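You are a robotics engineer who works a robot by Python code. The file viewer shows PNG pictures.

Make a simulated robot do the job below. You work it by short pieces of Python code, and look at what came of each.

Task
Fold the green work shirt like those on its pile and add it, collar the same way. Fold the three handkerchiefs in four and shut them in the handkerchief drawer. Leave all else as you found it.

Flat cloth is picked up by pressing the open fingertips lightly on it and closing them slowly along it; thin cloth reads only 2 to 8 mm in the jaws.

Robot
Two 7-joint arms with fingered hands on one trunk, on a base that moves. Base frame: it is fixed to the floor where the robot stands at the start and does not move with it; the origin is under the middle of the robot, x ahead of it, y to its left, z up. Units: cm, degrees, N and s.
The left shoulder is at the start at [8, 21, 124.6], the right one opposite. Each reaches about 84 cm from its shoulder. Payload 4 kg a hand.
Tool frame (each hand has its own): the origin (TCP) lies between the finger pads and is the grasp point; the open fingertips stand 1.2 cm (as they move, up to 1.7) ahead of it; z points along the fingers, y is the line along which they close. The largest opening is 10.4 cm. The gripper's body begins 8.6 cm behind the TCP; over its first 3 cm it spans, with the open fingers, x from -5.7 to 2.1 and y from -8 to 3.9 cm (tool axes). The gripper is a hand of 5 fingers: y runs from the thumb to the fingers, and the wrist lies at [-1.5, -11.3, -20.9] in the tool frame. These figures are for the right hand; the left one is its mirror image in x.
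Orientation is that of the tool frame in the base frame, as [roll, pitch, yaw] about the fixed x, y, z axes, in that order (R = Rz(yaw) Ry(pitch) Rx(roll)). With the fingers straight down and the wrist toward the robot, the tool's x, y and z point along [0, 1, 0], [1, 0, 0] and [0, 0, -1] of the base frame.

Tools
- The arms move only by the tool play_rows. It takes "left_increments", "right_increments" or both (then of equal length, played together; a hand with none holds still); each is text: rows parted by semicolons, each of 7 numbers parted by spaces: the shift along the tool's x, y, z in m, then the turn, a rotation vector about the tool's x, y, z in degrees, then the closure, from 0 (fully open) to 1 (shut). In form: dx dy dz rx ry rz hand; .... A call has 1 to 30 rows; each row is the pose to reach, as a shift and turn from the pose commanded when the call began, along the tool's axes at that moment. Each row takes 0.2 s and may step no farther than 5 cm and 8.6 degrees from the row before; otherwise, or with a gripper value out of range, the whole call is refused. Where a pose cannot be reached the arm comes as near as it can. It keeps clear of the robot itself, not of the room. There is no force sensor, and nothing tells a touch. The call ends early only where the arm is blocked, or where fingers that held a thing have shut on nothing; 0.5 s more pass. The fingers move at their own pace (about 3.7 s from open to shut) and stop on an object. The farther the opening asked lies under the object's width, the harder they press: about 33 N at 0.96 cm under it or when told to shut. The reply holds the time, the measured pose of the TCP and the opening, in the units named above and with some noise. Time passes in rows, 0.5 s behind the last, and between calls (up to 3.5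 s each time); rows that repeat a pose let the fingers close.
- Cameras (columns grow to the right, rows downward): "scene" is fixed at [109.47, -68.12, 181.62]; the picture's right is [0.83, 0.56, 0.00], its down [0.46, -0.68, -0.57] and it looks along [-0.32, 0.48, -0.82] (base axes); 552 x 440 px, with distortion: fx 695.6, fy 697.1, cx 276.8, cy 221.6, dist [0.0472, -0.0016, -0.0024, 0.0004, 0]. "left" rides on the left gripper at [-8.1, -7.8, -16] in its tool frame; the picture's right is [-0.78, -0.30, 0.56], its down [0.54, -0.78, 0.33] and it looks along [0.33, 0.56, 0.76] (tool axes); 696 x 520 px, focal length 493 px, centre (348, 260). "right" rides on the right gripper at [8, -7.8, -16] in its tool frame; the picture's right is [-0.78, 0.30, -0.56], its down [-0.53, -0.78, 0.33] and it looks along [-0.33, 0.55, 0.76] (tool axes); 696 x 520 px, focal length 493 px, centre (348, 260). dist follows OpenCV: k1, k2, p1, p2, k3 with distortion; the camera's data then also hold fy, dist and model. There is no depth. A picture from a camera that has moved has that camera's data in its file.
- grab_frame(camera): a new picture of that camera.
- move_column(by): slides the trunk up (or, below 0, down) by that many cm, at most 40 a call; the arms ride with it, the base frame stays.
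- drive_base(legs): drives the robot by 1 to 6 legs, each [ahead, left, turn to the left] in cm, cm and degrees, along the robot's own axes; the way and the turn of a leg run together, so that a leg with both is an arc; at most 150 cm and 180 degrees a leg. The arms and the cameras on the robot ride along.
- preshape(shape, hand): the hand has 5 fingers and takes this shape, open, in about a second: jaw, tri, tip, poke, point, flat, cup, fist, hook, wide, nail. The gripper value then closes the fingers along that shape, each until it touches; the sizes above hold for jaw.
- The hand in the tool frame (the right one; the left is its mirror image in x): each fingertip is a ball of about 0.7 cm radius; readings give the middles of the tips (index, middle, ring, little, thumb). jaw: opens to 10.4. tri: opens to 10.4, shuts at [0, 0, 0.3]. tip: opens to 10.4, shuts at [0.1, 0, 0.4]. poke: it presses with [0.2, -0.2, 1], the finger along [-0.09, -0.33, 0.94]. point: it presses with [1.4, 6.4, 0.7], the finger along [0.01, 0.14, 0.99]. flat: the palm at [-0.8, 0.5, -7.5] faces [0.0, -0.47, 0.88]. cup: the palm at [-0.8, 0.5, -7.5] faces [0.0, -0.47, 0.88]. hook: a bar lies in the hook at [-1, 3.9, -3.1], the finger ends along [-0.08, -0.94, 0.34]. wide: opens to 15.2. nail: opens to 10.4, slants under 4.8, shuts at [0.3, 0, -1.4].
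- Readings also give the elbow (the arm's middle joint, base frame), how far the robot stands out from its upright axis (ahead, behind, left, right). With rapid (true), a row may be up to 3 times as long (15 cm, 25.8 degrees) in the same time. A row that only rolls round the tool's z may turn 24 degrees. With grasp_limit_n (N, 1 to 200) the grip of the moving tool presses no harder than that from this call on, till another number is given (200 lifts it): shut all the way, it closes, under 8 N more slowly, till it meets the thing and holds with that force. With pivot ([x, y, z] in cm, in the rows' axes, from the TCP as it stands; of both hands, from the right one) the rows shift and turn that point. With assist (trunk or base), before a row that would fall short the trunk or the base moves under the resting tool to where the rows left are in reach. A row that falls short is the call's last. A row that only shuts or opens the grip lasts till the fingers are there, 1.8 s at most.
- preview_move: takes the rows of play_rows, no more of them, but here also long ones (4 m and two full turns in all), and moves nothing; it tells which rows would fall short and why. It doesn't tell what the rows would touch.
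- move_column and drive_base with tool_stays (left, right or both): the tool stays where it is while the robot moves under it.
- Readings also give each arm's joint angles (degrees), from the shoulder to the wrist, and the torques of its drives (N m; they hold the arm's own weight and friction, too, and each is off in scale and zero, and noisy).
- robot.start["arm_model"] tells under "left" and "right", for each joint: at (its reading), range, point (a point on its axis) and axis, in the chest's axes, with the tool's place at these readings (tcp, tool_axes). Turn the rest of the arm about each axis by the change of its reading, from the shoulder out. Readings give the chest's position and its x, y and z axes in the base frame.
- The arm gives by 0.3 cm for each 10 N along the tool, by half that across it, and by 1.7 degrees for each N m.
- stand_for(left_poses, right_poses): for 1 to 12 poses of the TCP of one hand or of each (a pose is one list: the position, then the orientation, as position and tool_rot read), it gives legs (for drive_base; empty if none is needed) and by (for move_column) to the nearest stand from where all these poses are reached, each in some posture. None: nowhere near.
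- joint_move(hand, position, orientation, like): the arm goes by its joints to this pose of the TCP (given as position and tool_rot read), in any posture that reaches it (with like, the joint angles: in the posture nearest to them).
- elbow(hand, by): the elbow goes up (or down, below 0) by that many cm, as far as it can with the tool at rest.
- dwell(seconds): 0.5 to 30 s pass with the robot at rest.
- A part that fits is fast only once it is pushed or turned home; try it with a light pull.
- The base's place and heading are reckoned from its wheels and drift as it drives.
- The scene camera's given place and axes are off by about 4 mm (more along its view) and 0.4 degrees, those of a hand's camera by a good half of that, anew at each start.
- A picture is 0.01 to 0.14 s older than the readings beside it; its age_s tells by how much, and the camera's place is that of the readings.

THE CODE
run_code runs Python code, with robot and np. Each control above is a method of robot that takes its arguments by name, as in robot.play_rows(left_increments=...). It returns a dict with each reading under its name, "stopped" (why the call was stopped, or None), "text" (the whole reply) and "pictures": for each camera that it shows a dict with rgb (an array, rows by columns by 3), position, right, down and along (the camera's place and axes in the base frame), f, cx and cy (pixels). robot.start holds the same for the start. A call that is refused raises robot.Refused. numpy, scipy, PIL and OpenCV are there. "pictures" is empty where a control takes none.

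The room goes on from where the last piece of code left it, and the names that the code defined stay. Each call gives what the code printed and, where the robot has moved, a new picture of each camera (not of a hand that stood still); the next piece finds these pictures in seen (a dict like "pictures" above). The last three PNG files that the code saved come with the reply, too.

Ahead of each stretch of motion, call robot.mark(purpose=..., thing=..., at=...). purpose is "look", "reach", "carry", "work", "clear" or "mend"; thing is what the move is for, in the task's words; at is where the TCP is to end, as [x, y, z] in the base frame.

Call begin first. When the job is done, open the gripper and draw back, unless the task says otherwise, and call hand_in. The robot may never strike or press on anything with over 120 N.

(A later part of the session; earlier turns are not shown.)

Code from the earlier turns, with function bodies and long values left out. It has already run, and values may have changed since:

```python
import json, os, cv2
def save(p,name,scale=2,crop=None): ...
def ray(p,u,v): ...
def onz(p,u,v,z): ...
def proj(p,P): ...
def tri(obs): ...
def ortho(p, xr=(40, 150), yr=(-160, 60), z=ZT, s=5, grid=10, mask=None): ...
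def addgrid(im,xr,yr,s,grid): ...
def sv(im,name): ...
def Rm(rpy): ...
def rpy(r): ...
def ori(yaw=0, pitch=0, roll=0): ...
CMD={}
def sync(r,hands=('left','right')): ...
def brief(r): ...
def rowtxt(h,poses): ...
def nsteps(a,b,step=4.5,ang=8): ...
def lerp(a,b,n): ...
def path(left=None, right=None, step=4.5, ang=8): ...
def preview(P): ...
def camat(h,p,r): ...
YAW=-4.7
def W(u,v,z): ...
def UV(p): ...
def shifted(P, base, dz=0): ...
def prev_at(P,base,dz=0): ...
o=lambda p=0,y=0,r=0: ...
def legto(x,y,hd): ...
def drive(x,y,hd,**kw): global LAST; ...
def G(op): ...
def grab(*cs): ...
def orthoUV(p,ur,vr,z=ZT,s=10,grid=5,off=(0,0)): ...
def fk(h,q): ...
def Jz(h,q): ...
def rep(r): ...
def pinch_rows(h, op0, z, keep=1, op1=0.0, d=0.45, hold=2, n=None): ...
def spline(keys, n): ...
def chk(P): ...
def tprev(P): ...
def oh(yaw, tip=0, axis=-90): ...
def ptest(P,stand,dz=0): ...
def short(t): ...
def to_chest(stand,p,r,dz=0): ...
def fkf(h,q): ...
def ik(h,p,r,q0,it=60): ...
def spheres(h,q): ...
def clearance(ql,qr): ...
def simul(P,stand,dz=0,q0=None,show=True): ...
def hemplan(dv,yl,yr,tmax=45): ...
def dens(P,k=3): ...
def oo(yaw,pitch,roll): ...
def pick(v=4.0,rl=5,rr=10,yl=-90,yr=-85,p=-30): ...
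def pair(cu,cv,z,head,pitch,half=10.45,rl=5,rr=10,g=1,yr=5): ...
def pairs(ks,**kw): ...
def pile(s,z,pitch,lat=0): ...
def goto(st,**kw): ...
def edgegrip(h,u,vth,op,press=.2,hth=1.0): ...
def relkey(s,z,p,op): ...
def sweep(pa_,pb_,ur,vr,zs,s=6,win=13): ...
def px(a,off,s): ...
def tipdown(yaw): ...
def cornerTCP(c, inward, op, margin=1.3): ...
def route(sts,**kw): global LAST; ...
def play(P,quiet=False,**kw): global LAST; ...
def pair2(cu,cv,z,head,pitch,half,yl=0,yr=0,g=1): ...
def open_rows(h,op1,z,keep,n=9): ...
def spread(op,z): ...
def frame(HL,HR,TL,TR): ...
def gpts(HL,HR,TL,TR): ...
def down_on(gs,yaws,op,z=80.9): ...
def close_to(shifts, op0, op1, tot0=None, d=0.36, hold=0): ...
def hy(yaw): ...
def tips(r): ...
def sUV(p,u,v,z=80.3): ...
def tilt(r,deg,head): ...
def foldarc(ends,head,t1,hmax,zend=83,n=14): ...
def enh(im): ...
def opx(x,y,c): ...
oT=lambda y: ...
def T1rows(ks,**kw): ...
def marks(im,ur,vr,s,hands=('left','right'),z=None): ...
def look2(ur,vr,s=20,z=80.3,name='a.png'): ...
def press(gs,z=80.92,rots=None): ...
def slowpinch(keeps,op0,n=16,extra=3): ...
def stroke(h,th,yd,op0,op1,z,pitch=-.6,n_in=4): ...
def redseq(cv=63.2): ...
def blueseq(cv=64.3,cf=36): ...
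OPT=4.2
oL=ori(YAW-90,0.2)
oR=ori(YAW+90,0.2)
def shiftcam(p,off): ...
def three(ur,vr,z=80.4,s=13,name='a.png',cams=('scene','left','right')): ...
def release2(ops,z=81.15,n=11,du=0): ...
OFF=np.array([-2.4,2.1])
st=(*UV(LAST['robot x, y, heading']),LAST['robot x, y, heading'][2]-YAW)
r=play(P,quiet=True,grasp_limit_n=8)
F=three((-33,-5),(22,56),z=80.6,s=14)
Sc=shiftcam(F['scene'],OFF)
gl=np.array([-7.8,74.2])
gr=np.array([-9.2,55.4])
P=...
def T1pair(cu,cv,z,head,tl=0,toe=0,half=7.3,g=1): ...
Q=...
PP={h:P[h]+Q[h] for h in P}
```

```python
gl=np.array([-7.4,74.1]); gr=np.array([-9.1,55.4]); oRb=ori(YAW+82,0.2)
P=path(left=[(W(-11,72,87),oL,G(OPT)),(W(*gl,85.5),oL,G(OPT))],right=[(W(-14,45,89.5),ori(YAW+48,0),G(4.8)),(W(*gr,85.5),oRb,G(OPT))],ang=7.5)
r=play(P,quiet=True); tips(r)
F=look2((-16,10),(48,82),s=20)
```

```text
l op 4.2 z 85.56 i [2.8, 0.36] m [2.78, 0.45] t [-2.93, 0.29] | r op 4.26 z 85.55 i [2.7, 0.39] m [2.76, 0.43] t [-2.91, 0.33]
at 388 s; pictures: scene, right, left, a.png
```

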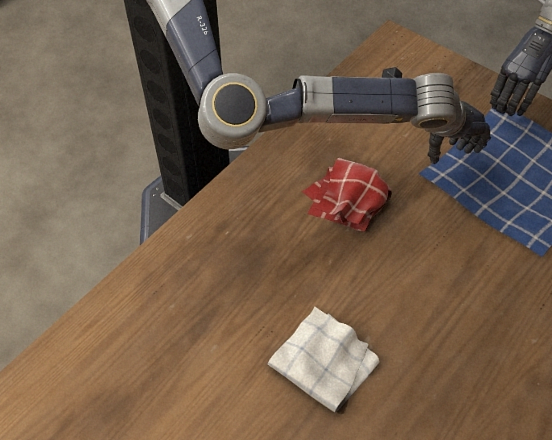

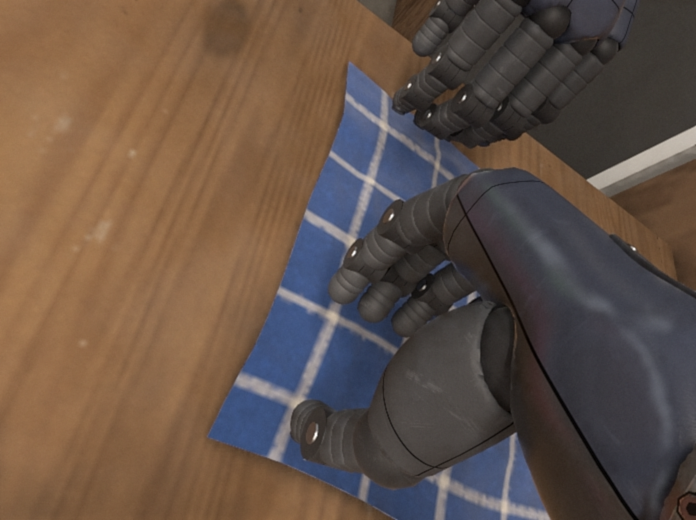

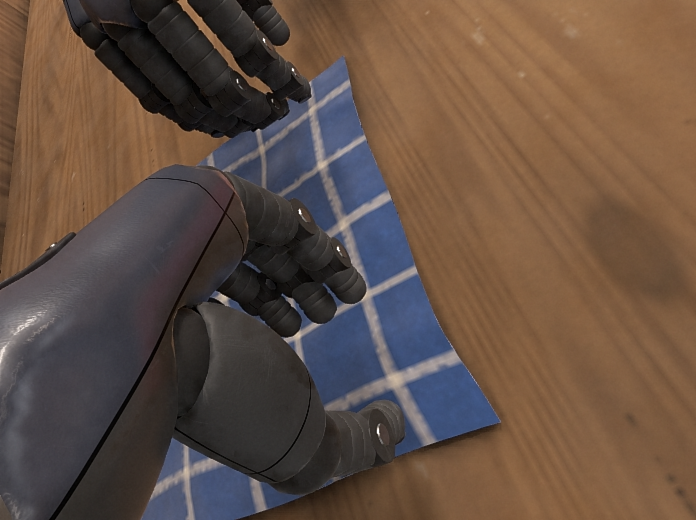

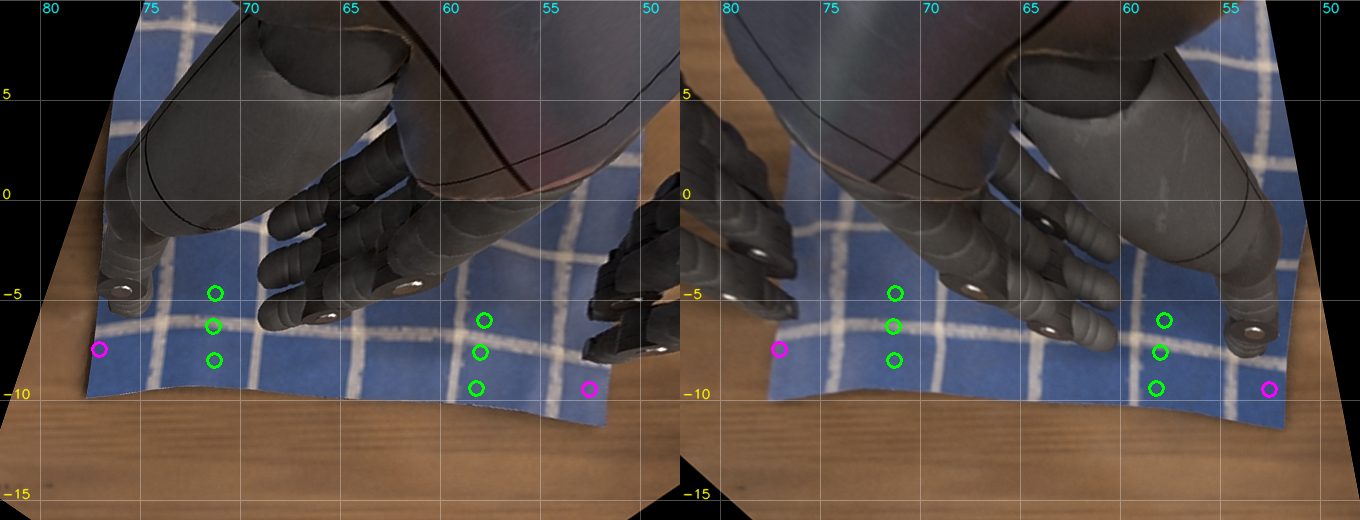

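```python
gl=np.array([-7.75,73.6]); gr=np.array([-9.05,55.5])
r=press({'left':gl,'right':gr},z=80.9)
robot.mark(purpose='work',thing='blue handkerchief, first fold',at=W(-17,72,82).round(1).tolist())
r=play({h:pinch_rows(h,OPT,80.9,keep=.7,op1=2.2,d=.3,hold=1) for h in ('left','right')},quiet=True,grasp_limit_n=4); tips(r)
```

```text
l op 4.2 z 81.24 i [2.8, 0.36] m [2.78, 0.45] t [-2.93, 0.29] | r op 4.29 z 81.22 i [2.7, 0.39] m [2.76, 0.43] t [-3.03, 0.28]
l op 2.55 z 81.19 i [1.94, 0.29] m [1.92, 0.39] t [-1.62, 0.19] | r op 2.31 z 81.18 i [1.69, 0.42] m [1.95, 0.42] t [-1.5, 0.21]
at 391 s; pictures: scene, right, left
```

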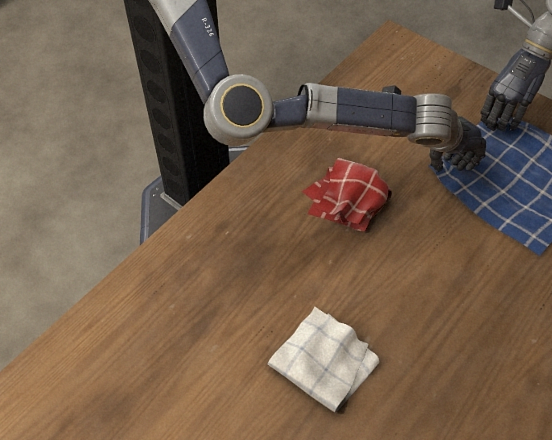

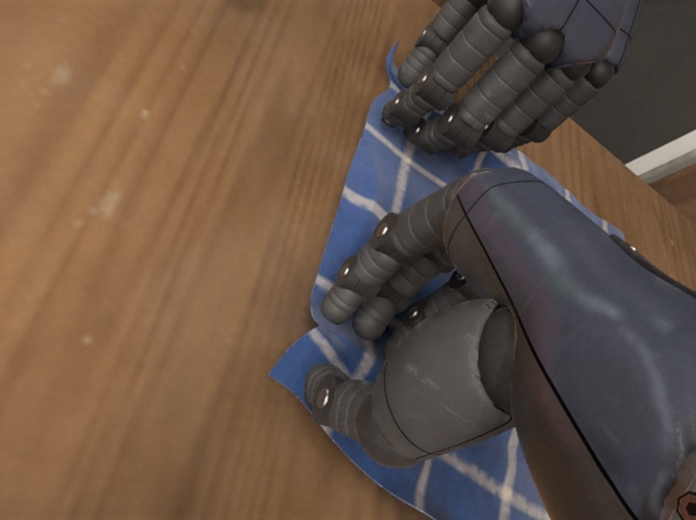

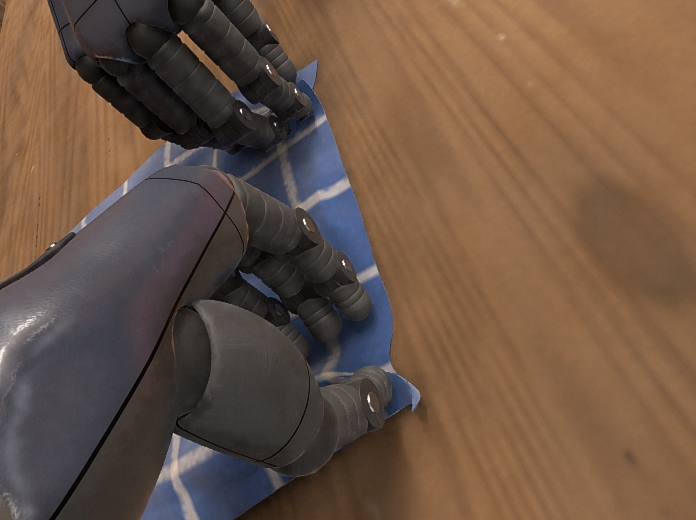

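```python
r=play({h:pinch_rows(h,2.2,80.96,keep=.7,op1=0,d=.32,hold=4) for h in ('left','right')},quiet=True,grasp_limit_n=6); tips(r)
```

```text
l op 1.41 z 81.2 i [1.23, 0.33] m [1.17, 0.2] t [-0.77, 0.02] | r op 0.87 z 81.19 i [0.93, 0.24] m [1.03, 0.43] t [-0.65, 0.16]
at 394 s; pictures: scene, right, left
```

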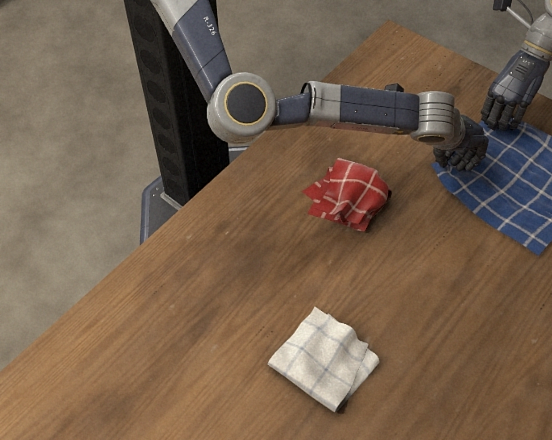

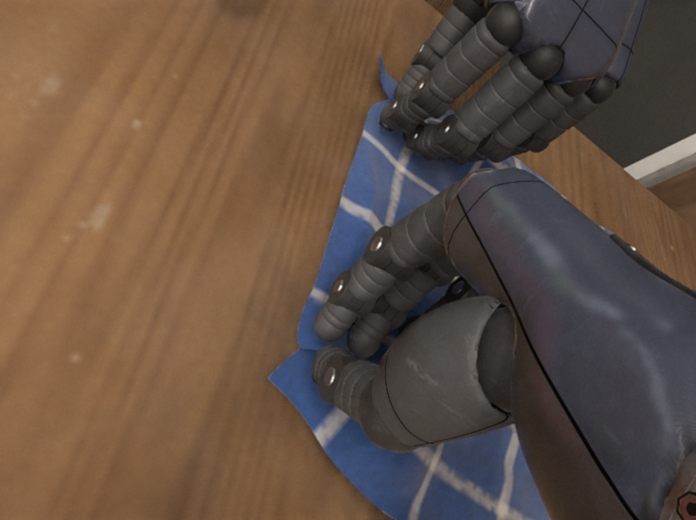

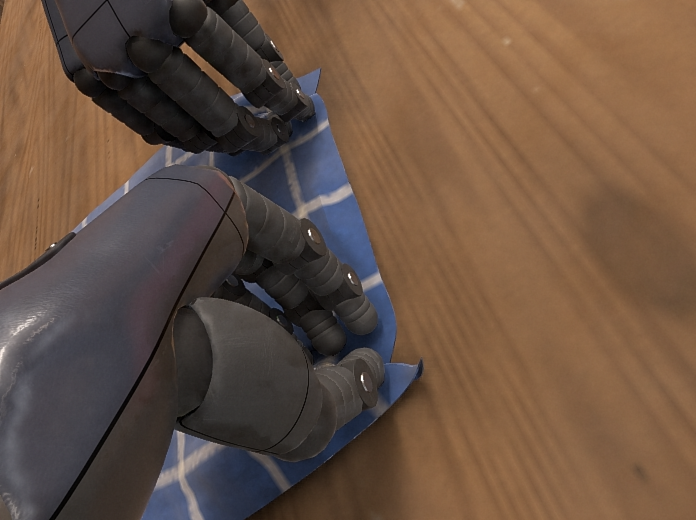

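```python
F=grab('left','right')
a=cv2.resize(F['left']['rgb'][270:450,280:450],None,fx=4,fy=4,interpolation=cv2.INTER_CUBIC); b=cv2.resize(F['right']['rgb'][270:450,250:420],None,fx=4,fy=4,interpolation=cv2.INTER_CUBIC)
sv(enh(np.hstack([a,b])),'a.png')
```

```text
at 394 s; pictures: a.png
```

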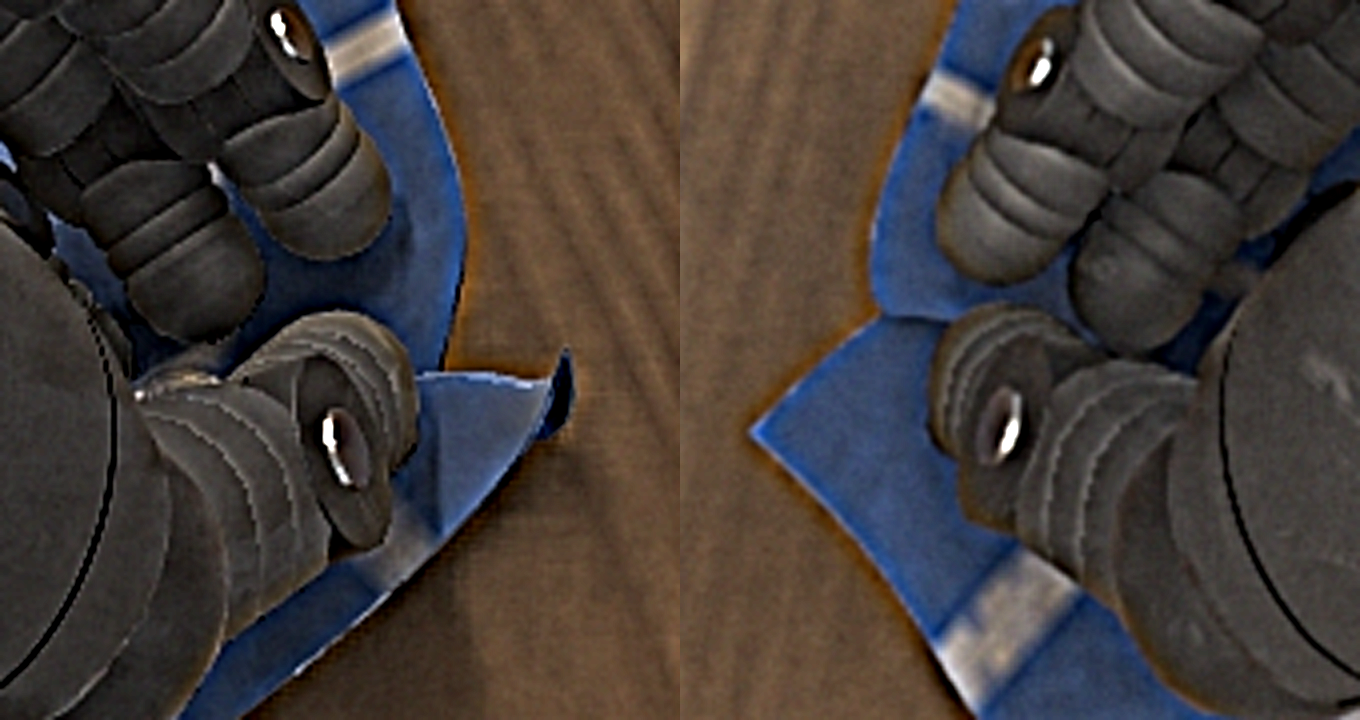

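```python
P={h:[(CMD[h][0]+[0,0,dz],CMD[h][1],1.0) for dz in (0.1,0.2,0.3,0.45,0.8,1.4,2.2)] for h in ('left','right')}
r=play(P,quiet=True,grasp_limit_n=8); tips(r)
```

```text
STOPPED: stopped in row 7 (left hand): the held thing left the tool; the commanded pose is now the measured one | stopped in row 7 (left hand): the held thing left the tool; the commanded pose is now the measured one
t 396.1 stopped stopped in row 7 (left hand): the held thing left the tool; the commanded pose is now the measured one base [33.66, 18.94, -5.0] chest [33.62, 18.94, 124.4]
  left [88.64, 36.8, 83.18] [180.0, -0.1, -4.8] open 0.0 q [41.0, 55.6, -68.7, 50.6, 88.1, -80.5, -90.0] elb [61.6, 54.9, 106.9]
  right [86.19, 21.38, 83.18] [179.8, 0.0, 167.4] open 0.0 q [9.5, 59.0, -80.9, 55.3, 86.5, -51.2, -48.1] elb [63.6, -11.0, 108.7]
l op 0.0 z 83.18 i [0.47, 0.43] m [0.22, 0.4] t [-0.53, 0.22] | r op 0.0 z 83.18 i [0.24, 0.43] m [0.33, 0.41] t [-0.68, 0.33]
at 396 s; pictures: scene, right, left
```

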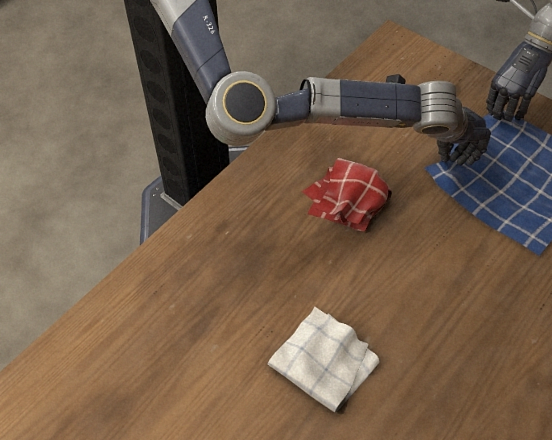

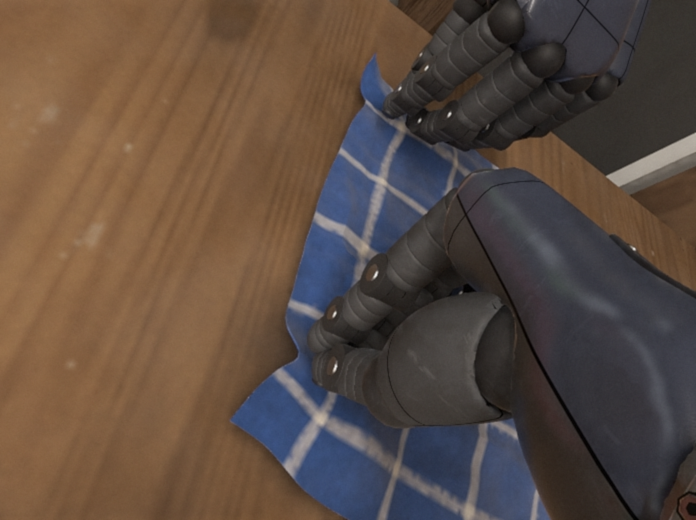

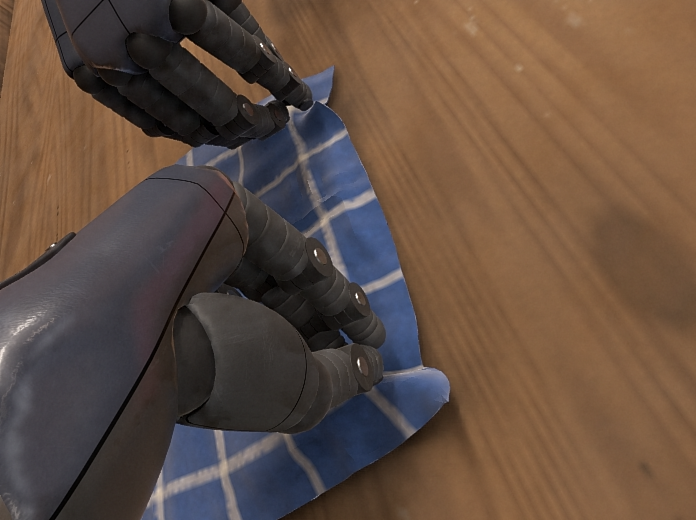

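```python
robot.mark(purpose='mend',thing='blue handkerchief, near corners',at=W(-8,73,81).round(1).tolist())
P={'left':lerp((CMD['left'][0],oL,1.0),(W(-7.9,73.0,84),oL,G(OPT)),7),'right':lerp((CMD['right'][0],oRb,1.0),(W(-9.0,56.3,84),oRb,G(OPT)),7)}
r=play(P,quiet=True); tips(r)
F=look2((-16,6),(48,82),s=20)
```

```text
l op 4.11 z 84.04 i [2.8, 0.42] m [2.85, 0.4] t [-2.96, 0.34] | r op 3.75 z 84.0 i [2.63, 0.43] m [2.8, 0.36] t [-2.93, 0.38]
at 398 s; pictures: scene, right, left, a.png
```

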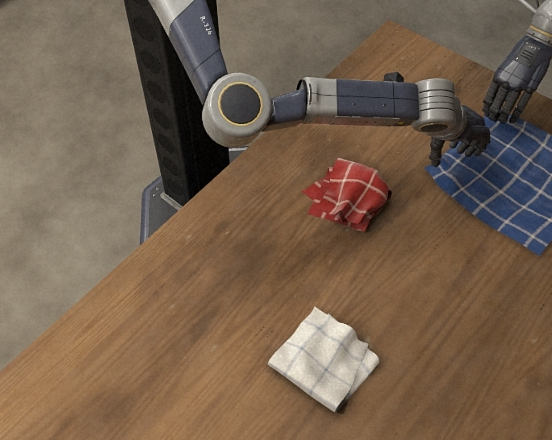

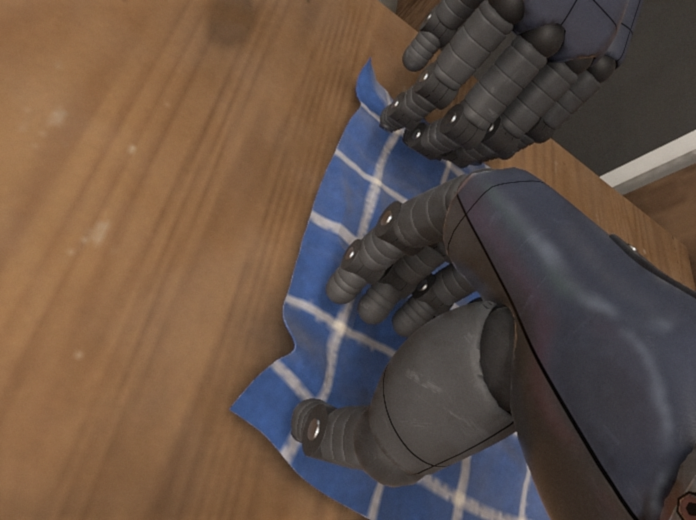

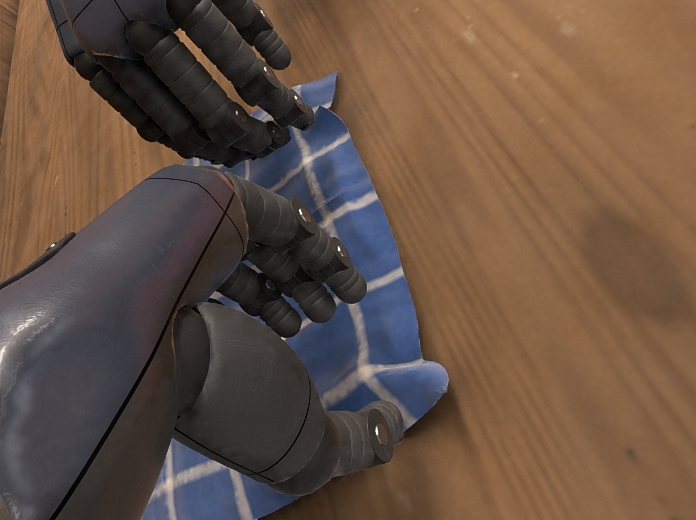

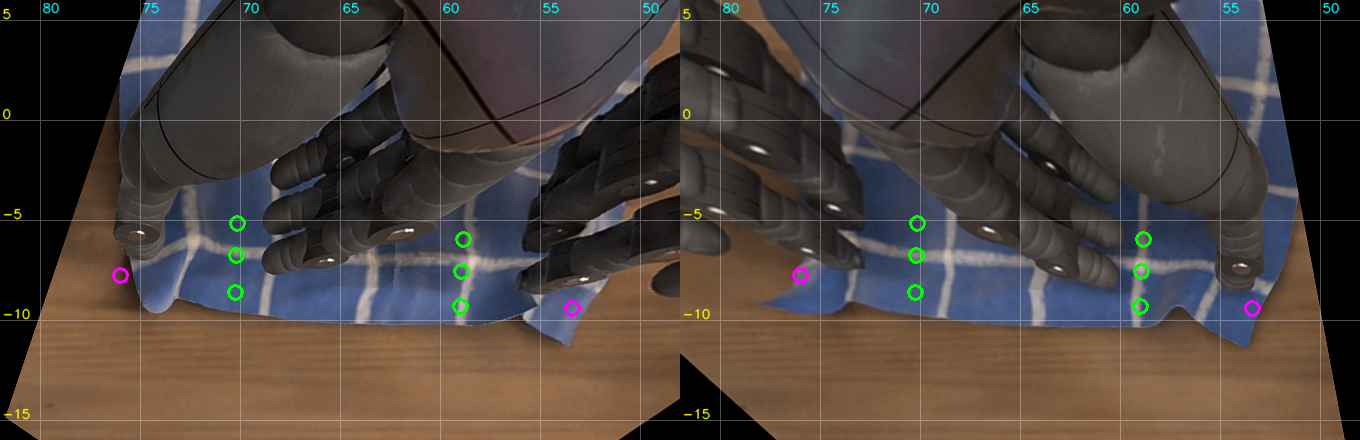

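```python
a=cv2.resize(F['left']['rgb'][310:470,320:480],None,fx=5,fy=5,interpolation=cv2.INTER_CUBIC); b=cv2.resize(F['right']['rgb'][40:140,330:430],None,fx=8,fy=8,interpolation=cv2.INTER_CUBIC)
sv(np.hstack([a,b]),'a.png')
for l in [(445,378),(448,390),(440,366),(443,398)]:
    X,e=tri([(F['left'],*l),(F['right'],371,58)]); print(l,UV(X),X[2],e)
for nm,l,r_ in [('l1 edge',(422,361),(362,105)),('rc',(337,71),(229,409)),('r wave',(322,105),(294,349))]:
    X,e=tri([(F['left'],*l),(F['right'],*r_)]); print(nm,UV(X),X[2],e)
```

```text
(445, 378) [-10.11  75.02] 82.33 [0.05 0.05]
(448, 390) [-9.97 75.41] 82.08 [0.03 0.03]
(440, 366) [-10.23  74.63] 82.61 [0.04 0.04]
(443, 398) [-9.78 75.58] 82.0 [0.11 0.11]
l1 edge [-8.97 73.31] 80.48 [0.04 0.04]
rc [-11.35  53.62] 80.28 [0.04 0.04]
r wave [-9.77 56.6 ] 81.33 [0.02 0.02]
at 398 s; pictures: a.png
```

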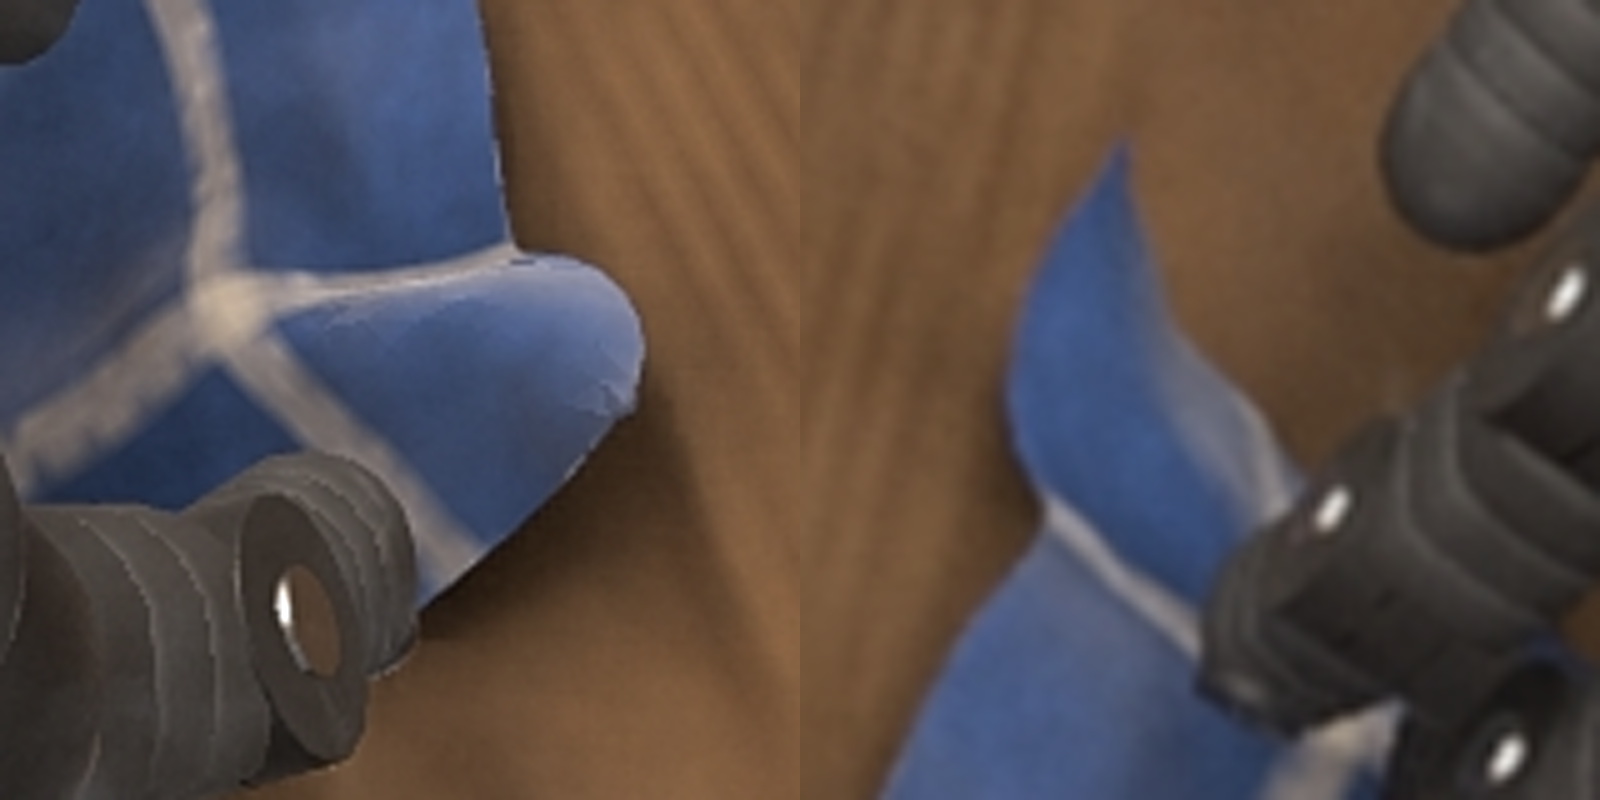

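```python
r=press({'right':(-8.95,56.7)},z=80.93)
r=play({'right':pinch_rows('right',4.0,80.93,keep=.15,op1=2.0,d=.3,hold=1)},quiet=True,grasp_limit_n=4); tips(r)
```

```text
l op 4.17 z 84.05 i [2.8, 0.42] m [2.85, 0.4] t [-2.96, 0.34] | r op 3.96 z 81.26 i [2.73, 0.36] m [2.8, 0.36] t [-2.94, 0.29]
l op 4.17 z 84.03 i [2.8, 0.42] m [2.85, 0.4] t [-2.96, 0.34] | r op 2.82 z 81.14 i [1.67, 0.26] m [2.13, 0.23] t [-1.67, 0.27]
at 401 s; pictures: scene, right
```

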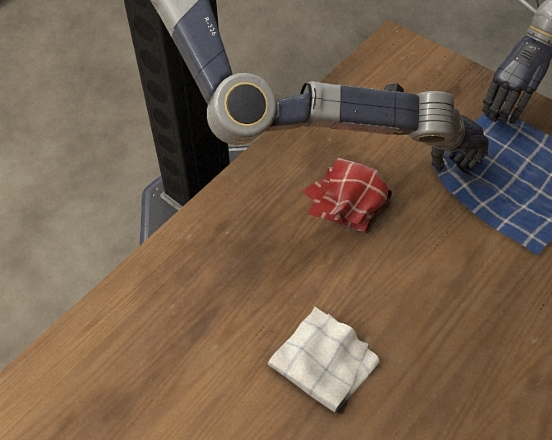

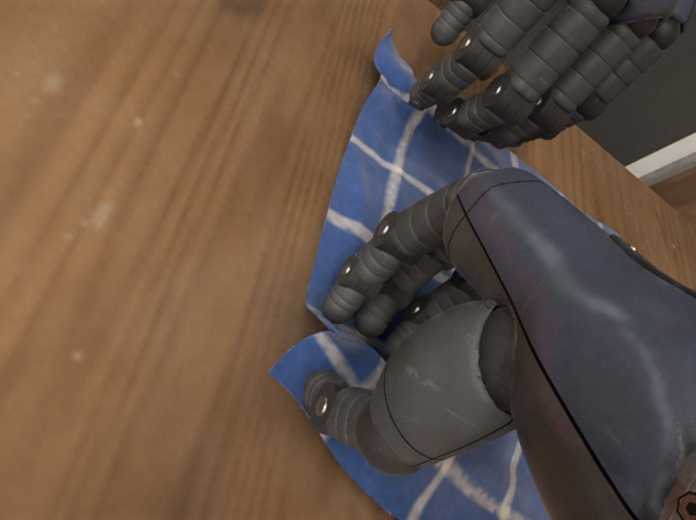

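```python
r=play({'right':pinch_rows('right',2.0,80.98,keep=.15,op1=0,d=.3,hold=4)},quiet=True,grasp_limit_n=6); tips(r)
F=look2((-16,6),(48,82),s=20)
```

```text
l op 4.17 z 84.04 i [2.8, 0.42] m [2.85, 0.4] t [-2.96, 0.34] | r op 1.35 z 81.13 i [1.04, 0.28] m [1.3, 0.29] t [-0.99, 0.06]
at 404 s; pictures: scene, right, a.png
```

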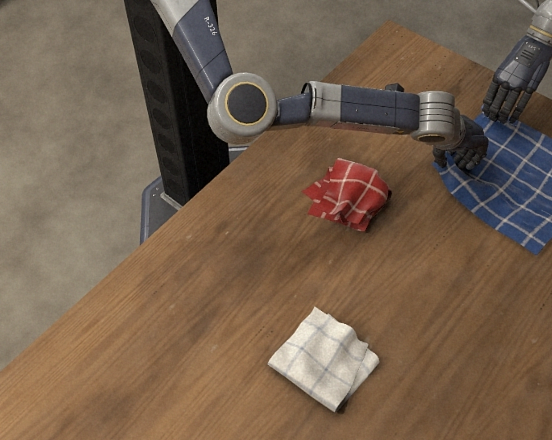

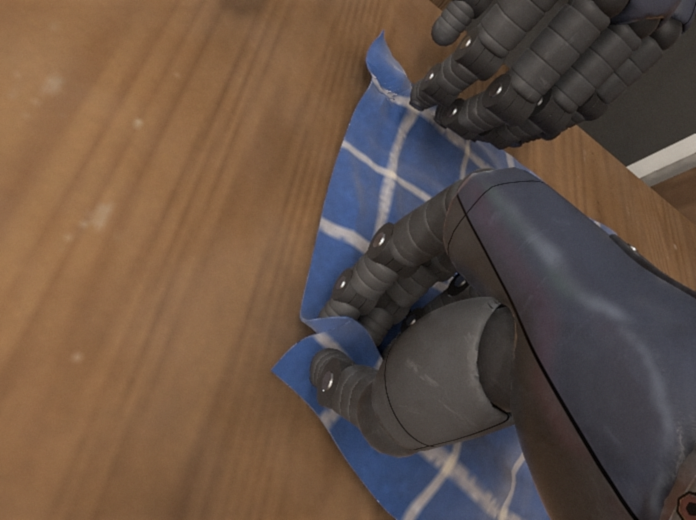

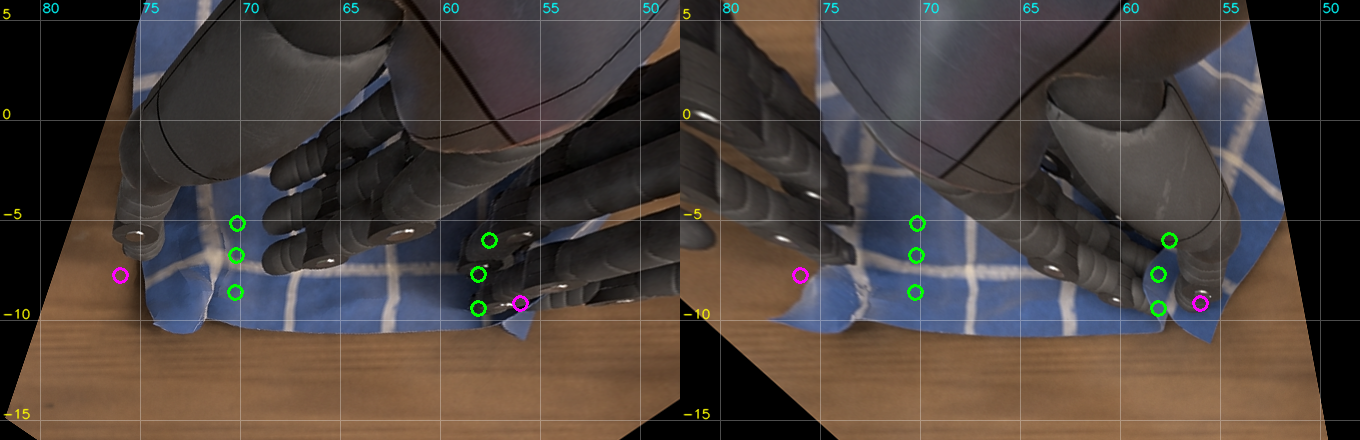

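```python
oLb=ori(YAW-80,0.2)
c=tuple(CMD['left']); k1=(W(-8.85,74.0,83.6),oLb,G(OPT))
r=play({'left':lerp(c,k1,2)+[(W(-8.85,74.0,z),oLb,G(OPT)) for z in (82.5,81.6,81.0)]},quiet=True); tips(r)
r=play({'left':pinch_rows('left',OPT,81.0,keep=.9,op1=1.8,d=.35,hold=1)},quiet=True,grasp_limit_n=4); tips(r)
```

```text
l op 4.17 z 81.23 i [2.8, 0.42] m [2.85, 0.4] t [-2.96, 0.34] | r op 0.66 z 81.2 i [0.79, 0.45] m [0.83, 0.23] t [-0.7, 0.04]
l op 1.89 z 81.23 i [1.55, 0.49] m [1.83, 0.37] t [-1.16, 0.24] | r op 0.63 z 81.2 i [0.79, 0.45] m [0.83, 0.23] t [-0.7, 0.04]
at 407 s; pictures: scene, right, left
```

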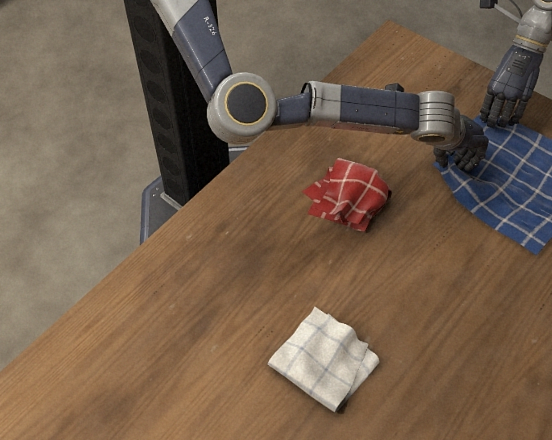

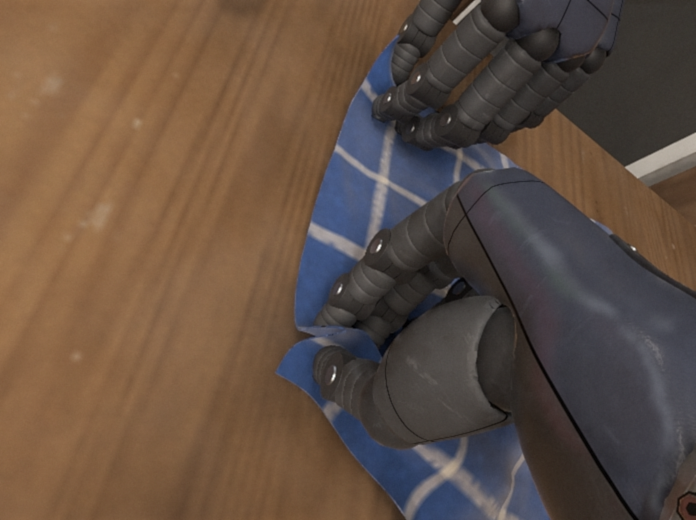

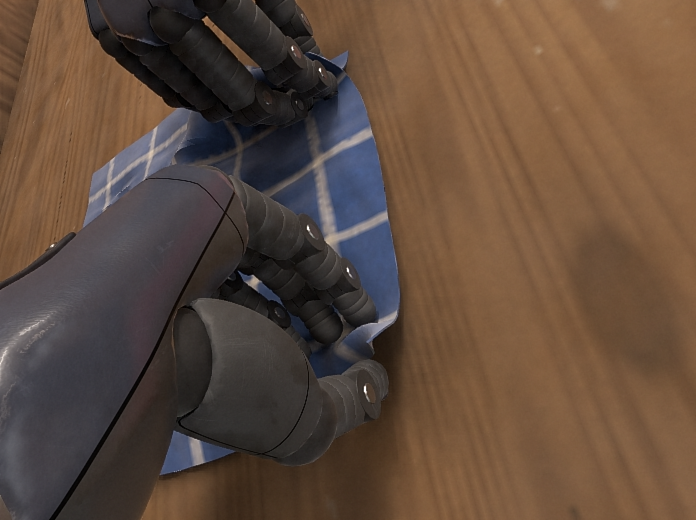

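```python
r=play({'left':pinch_rows('left',1.8,81.0,keep=.9,op1=0,d=.3,hold=4)},quiet=True,grasp_limit_n=6); tips(r)
a=cv2.resize(r['pictures']['left']['rgb'][270:450,280:450],None,fx=4,fy=4,interpolation=cv2.INTER_CUBIC); sv(a,'a.png')
P={h:[(CMD[h][0]+[0,0,dz],CMD[h][1],1.0) for dz in (0.15,0.3,0.6,1.2,2.2,3.5)] for h in ('left','right')}
r=play(P,quiet=True,grasp_limit_n=8); tips(r)
print(UV(CMD['left'][0]),UV(CMD['right'][0]))
```

```text
l op 0.72 z 81.18 i [0.9, 0.35] m [1.07, 0.29] t [-0.61, 0.24] | r op 0.63 z 81.2 i [0.79, 0.45] m [0.83, 0.23] t [-0.7, 0.04]
Traceback (most recent call last):
  File "code143", line 2, in <module>
    a=cv2.resize(r['pictures']['left']['rgb'][270:450,280:450],None,fx=4,fy=4,interpolation=cv2.INTER_CUBIC); sv(a,'a.png')
                 ~~~~~~~~~~~~~^^^^^^^^
KeyError: 'left'
at 410 s; pictures: scene, left
```

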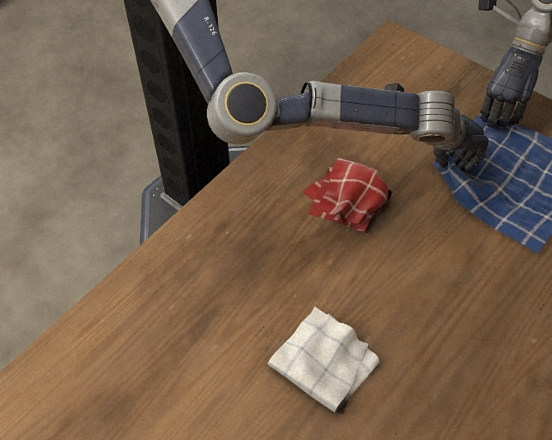

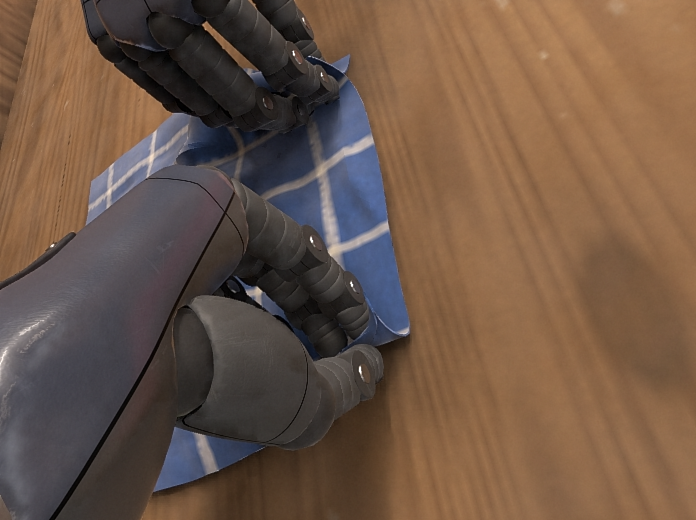

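```python
P={h:[(CMD[h][0]+[0,0,dz],CMD[h][1],1.0) for dz in (0.15,0.3,0.6,1.2,2.2,3.5)] for h in ('left','right')}
r=play(P,quiet=True,grasp_limit_n=8); tips(r)
print(UV(CMD['left'][0]),UV(CMD['right'][0]))
```

```text
l op 0.63 z 84.57 i [0.9, 0.35] m [1.04, 0.32] t [-0.52, 0.03] | r op 0.54 z 84.5 i [0.79, 0.45] m [0.83, 0.23] t [-0.51, 0.13]
[-8.57 72.4 ] [-8.91 56.95]
at 411 s; pictures: scene, right, left
```

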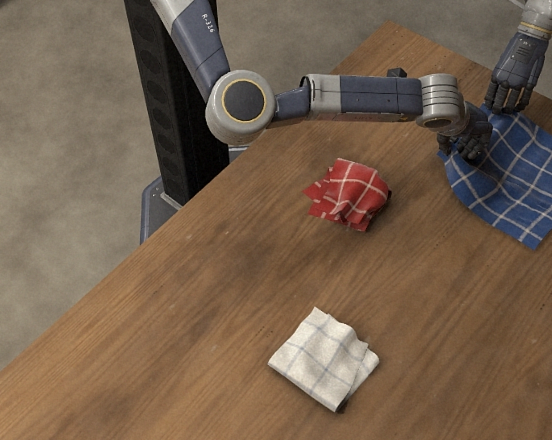

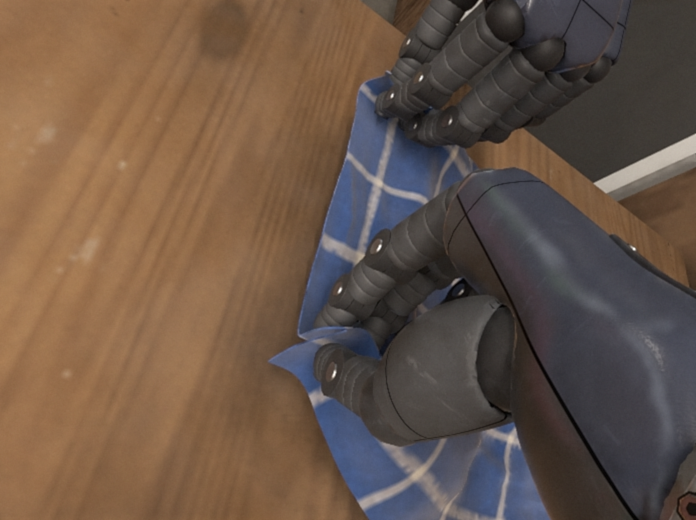

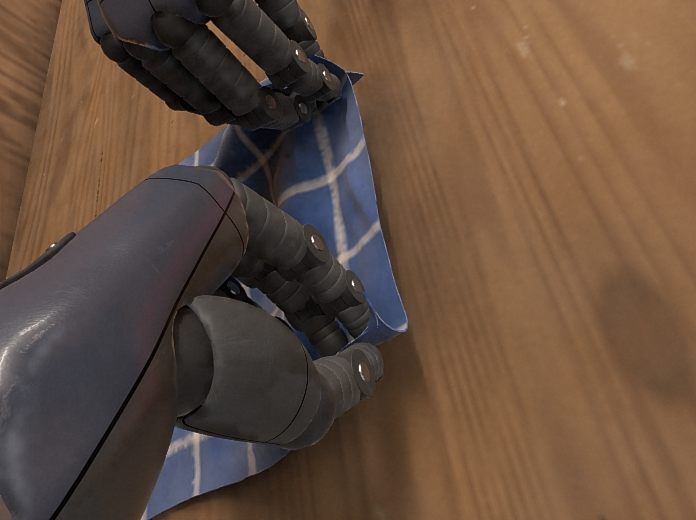

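```python
robot.mark(purpose='work',thing='blue handkerchief, first fold',at=W(-17,74,82).round(1).tolist())
HALF=8.1; cv=66.0
k=spline([(-8.75,64.7,84.5,0.8,0,9,7.75),(-10.5,65,93,0,0,11,8.0),(-16,65.5,102,0,-2,12,8.1),(-24,cv,106.5,0,-5,12,8.1),(-30,cv,107,0,-8,12,8.1)],16)
pp=[T1pair(*x[:6],half=x[6]) for x in k]; P={'left':[p[0] for p in pp],'right':[p[1] for p in pp]}
chk(P); assert tprev(P); r=play(P,quiet=True); tips(r)
```

```text
left max step 2.72 max turn 0.77 min z 86.54
right max step 2.72 max turn 1.02 min z 86.54
l op 0.63 z 107.02 i [0.9, 0.35] m [1.04, 0.32] t [-0.52, 0.03] | r op 0.54 z 106.96 i [0.92, 0.39] m [0.83, 0.23] t [-0.51, 0.13]
at 415 s; pictures: scene, right, left
```

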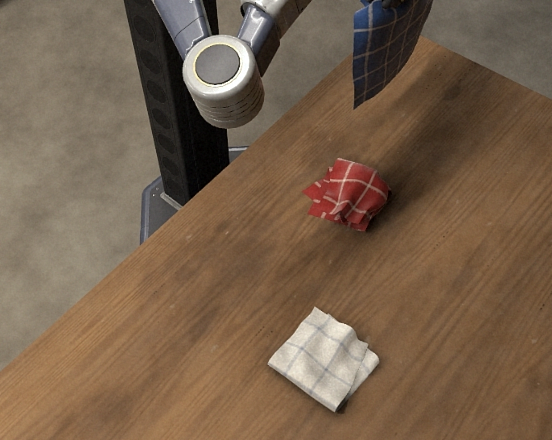

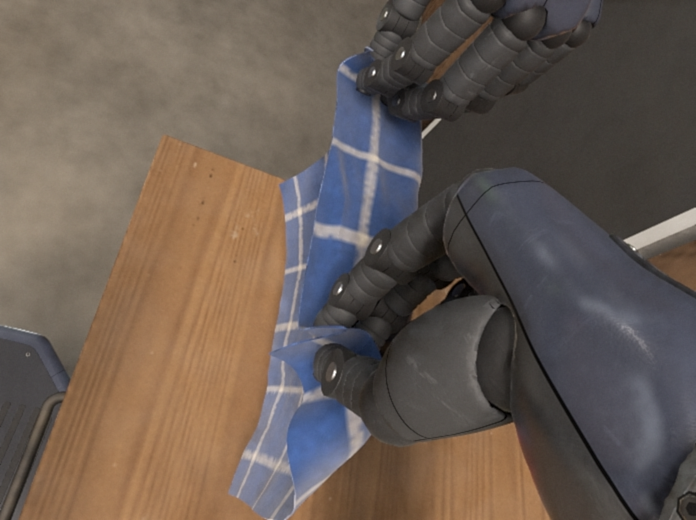

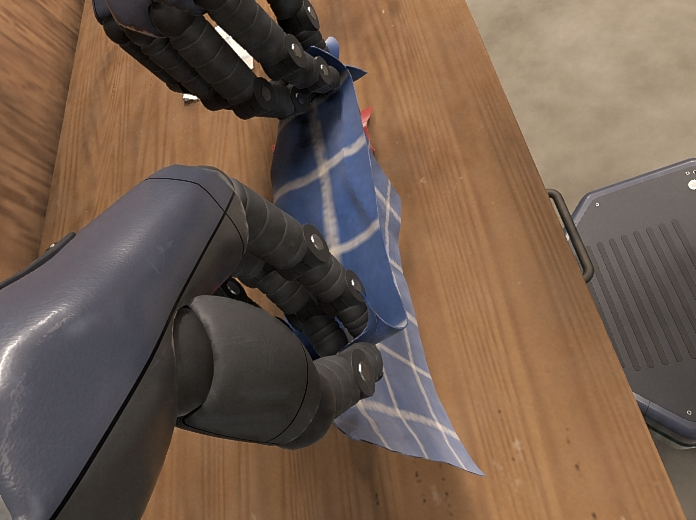

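```python
k=spline([(-30,cv,107,0,-8,12),(-28.3,cv,104,0,-6,12),(-24.5,cv,100.7,0,-3,12),(-19.5,cv,97,0,0,12),(-14.5,cv,93.3,0,0,12),(-10,cv,89.8,0,0,12)],20)
P=T1rows([tuple(x) for x in k],half=HALF)
chk(P); assert tprev(P); r=play(P,quiet=True); tips(r)
F=three((-33,2),(46,82))
```

```text
left max step 1.6 max turn 0.9 min z 89.8
right max step 1.6 max turn 0.9 min z 89.8
l op 0.63 z 89.83 i [1.02, 0.33] m [1.04, 0.32] t [-0.52, 0.03] | r op 0.54 z 89.82 i [0.92, 0.39] m [0.83, 0.23] t [-0.51, 0.13]
at 423 s; pictures: scene, right, left, a.png
```

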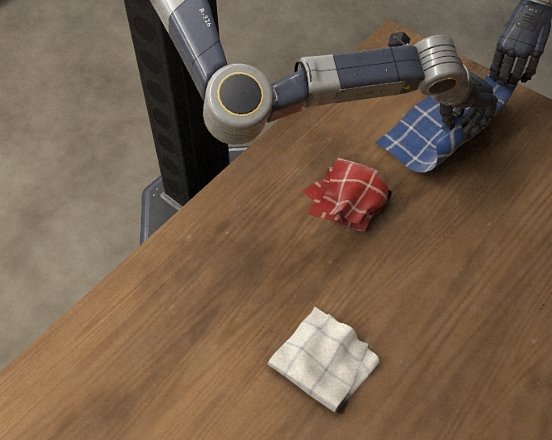

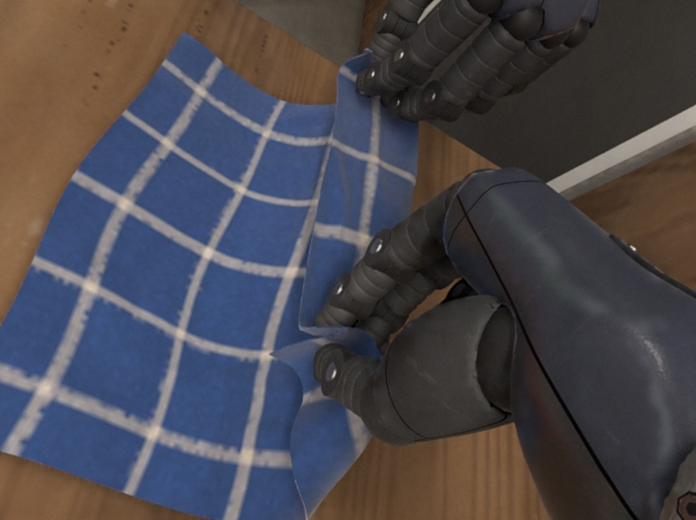

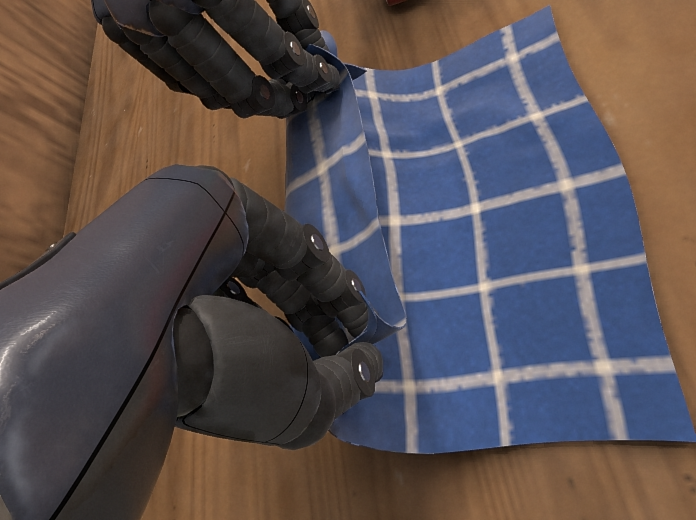

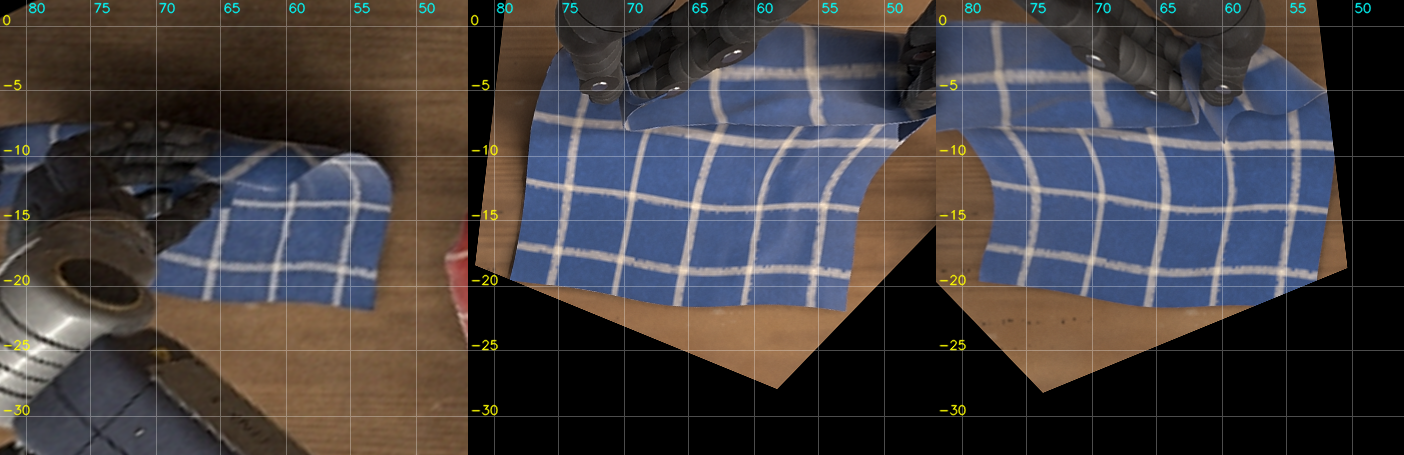

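```python
S=dict(seen)
for nm,l,r_ in [('held mid',(366,137),(315,230)),('held line2',(380,222),(333,141)),('left bend',(405,322),(341,66)),('free mid',(622,172),(75,177)),('free l2',(645,259),(124,113)),('free r2',(587,99),(35,262))]:
    X,e=tri([(S['left'],*l),(S['right'],*r_)]); print(nm,UV(X),X[2],e)
print(UV(onz(S['left'],550,6,80.3)),UV(onz(S['right'],185,33,80.3)))
```

```text
held mid [-11.58  63.22] 88.67 [0.03 0.03]
held line2 [-11.58  68.37] 88.87 [0. 0.]
left bend [-11.98  73.31] 89.06 [0.05 0.05]
free mid [-21.48  65.83] 79.99 [0.03 0.03]
free l2 [-20.7   70.76] 80.21 [0.02 0.02]
free r2 [-21.46  60.75] 80.16 [0.05 0.05]
[-21.97  52.99] [-19.5   78.73]
at 423 s; pictures: none, as the robot has not moved
```

```python
k=spline([(-10,cv,89.8,0,0,12),(-13.3,66.8,88.8,-2,0,10),(-17,67.8,86,-4,0,8),(-19.6,68.4,82.2,-5,0,6)],12)
P=T1rows([tuple(x) for x in k],half=HALF)
chk(P); assert tprev(P); r=play(P,quiet=True); tips(r)
F=three((-30,3),(46,82),z=80.5)
```

```text
left max step 1.19 max turn 1.04 min z 82.2
right max step 1.29 max turn 0.31 min z 82.2
l op 0.63 z 82.24 i [1.02, 0.33] m [1.04, 0.32] t [-0.52, 0.03] | r op 0.54 z 82.3 i [0.92, 0.39] m [0.83, 0.23] t [-0.51, 0.13]
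at 426 s; pictures: scene, right, left, a.png
```

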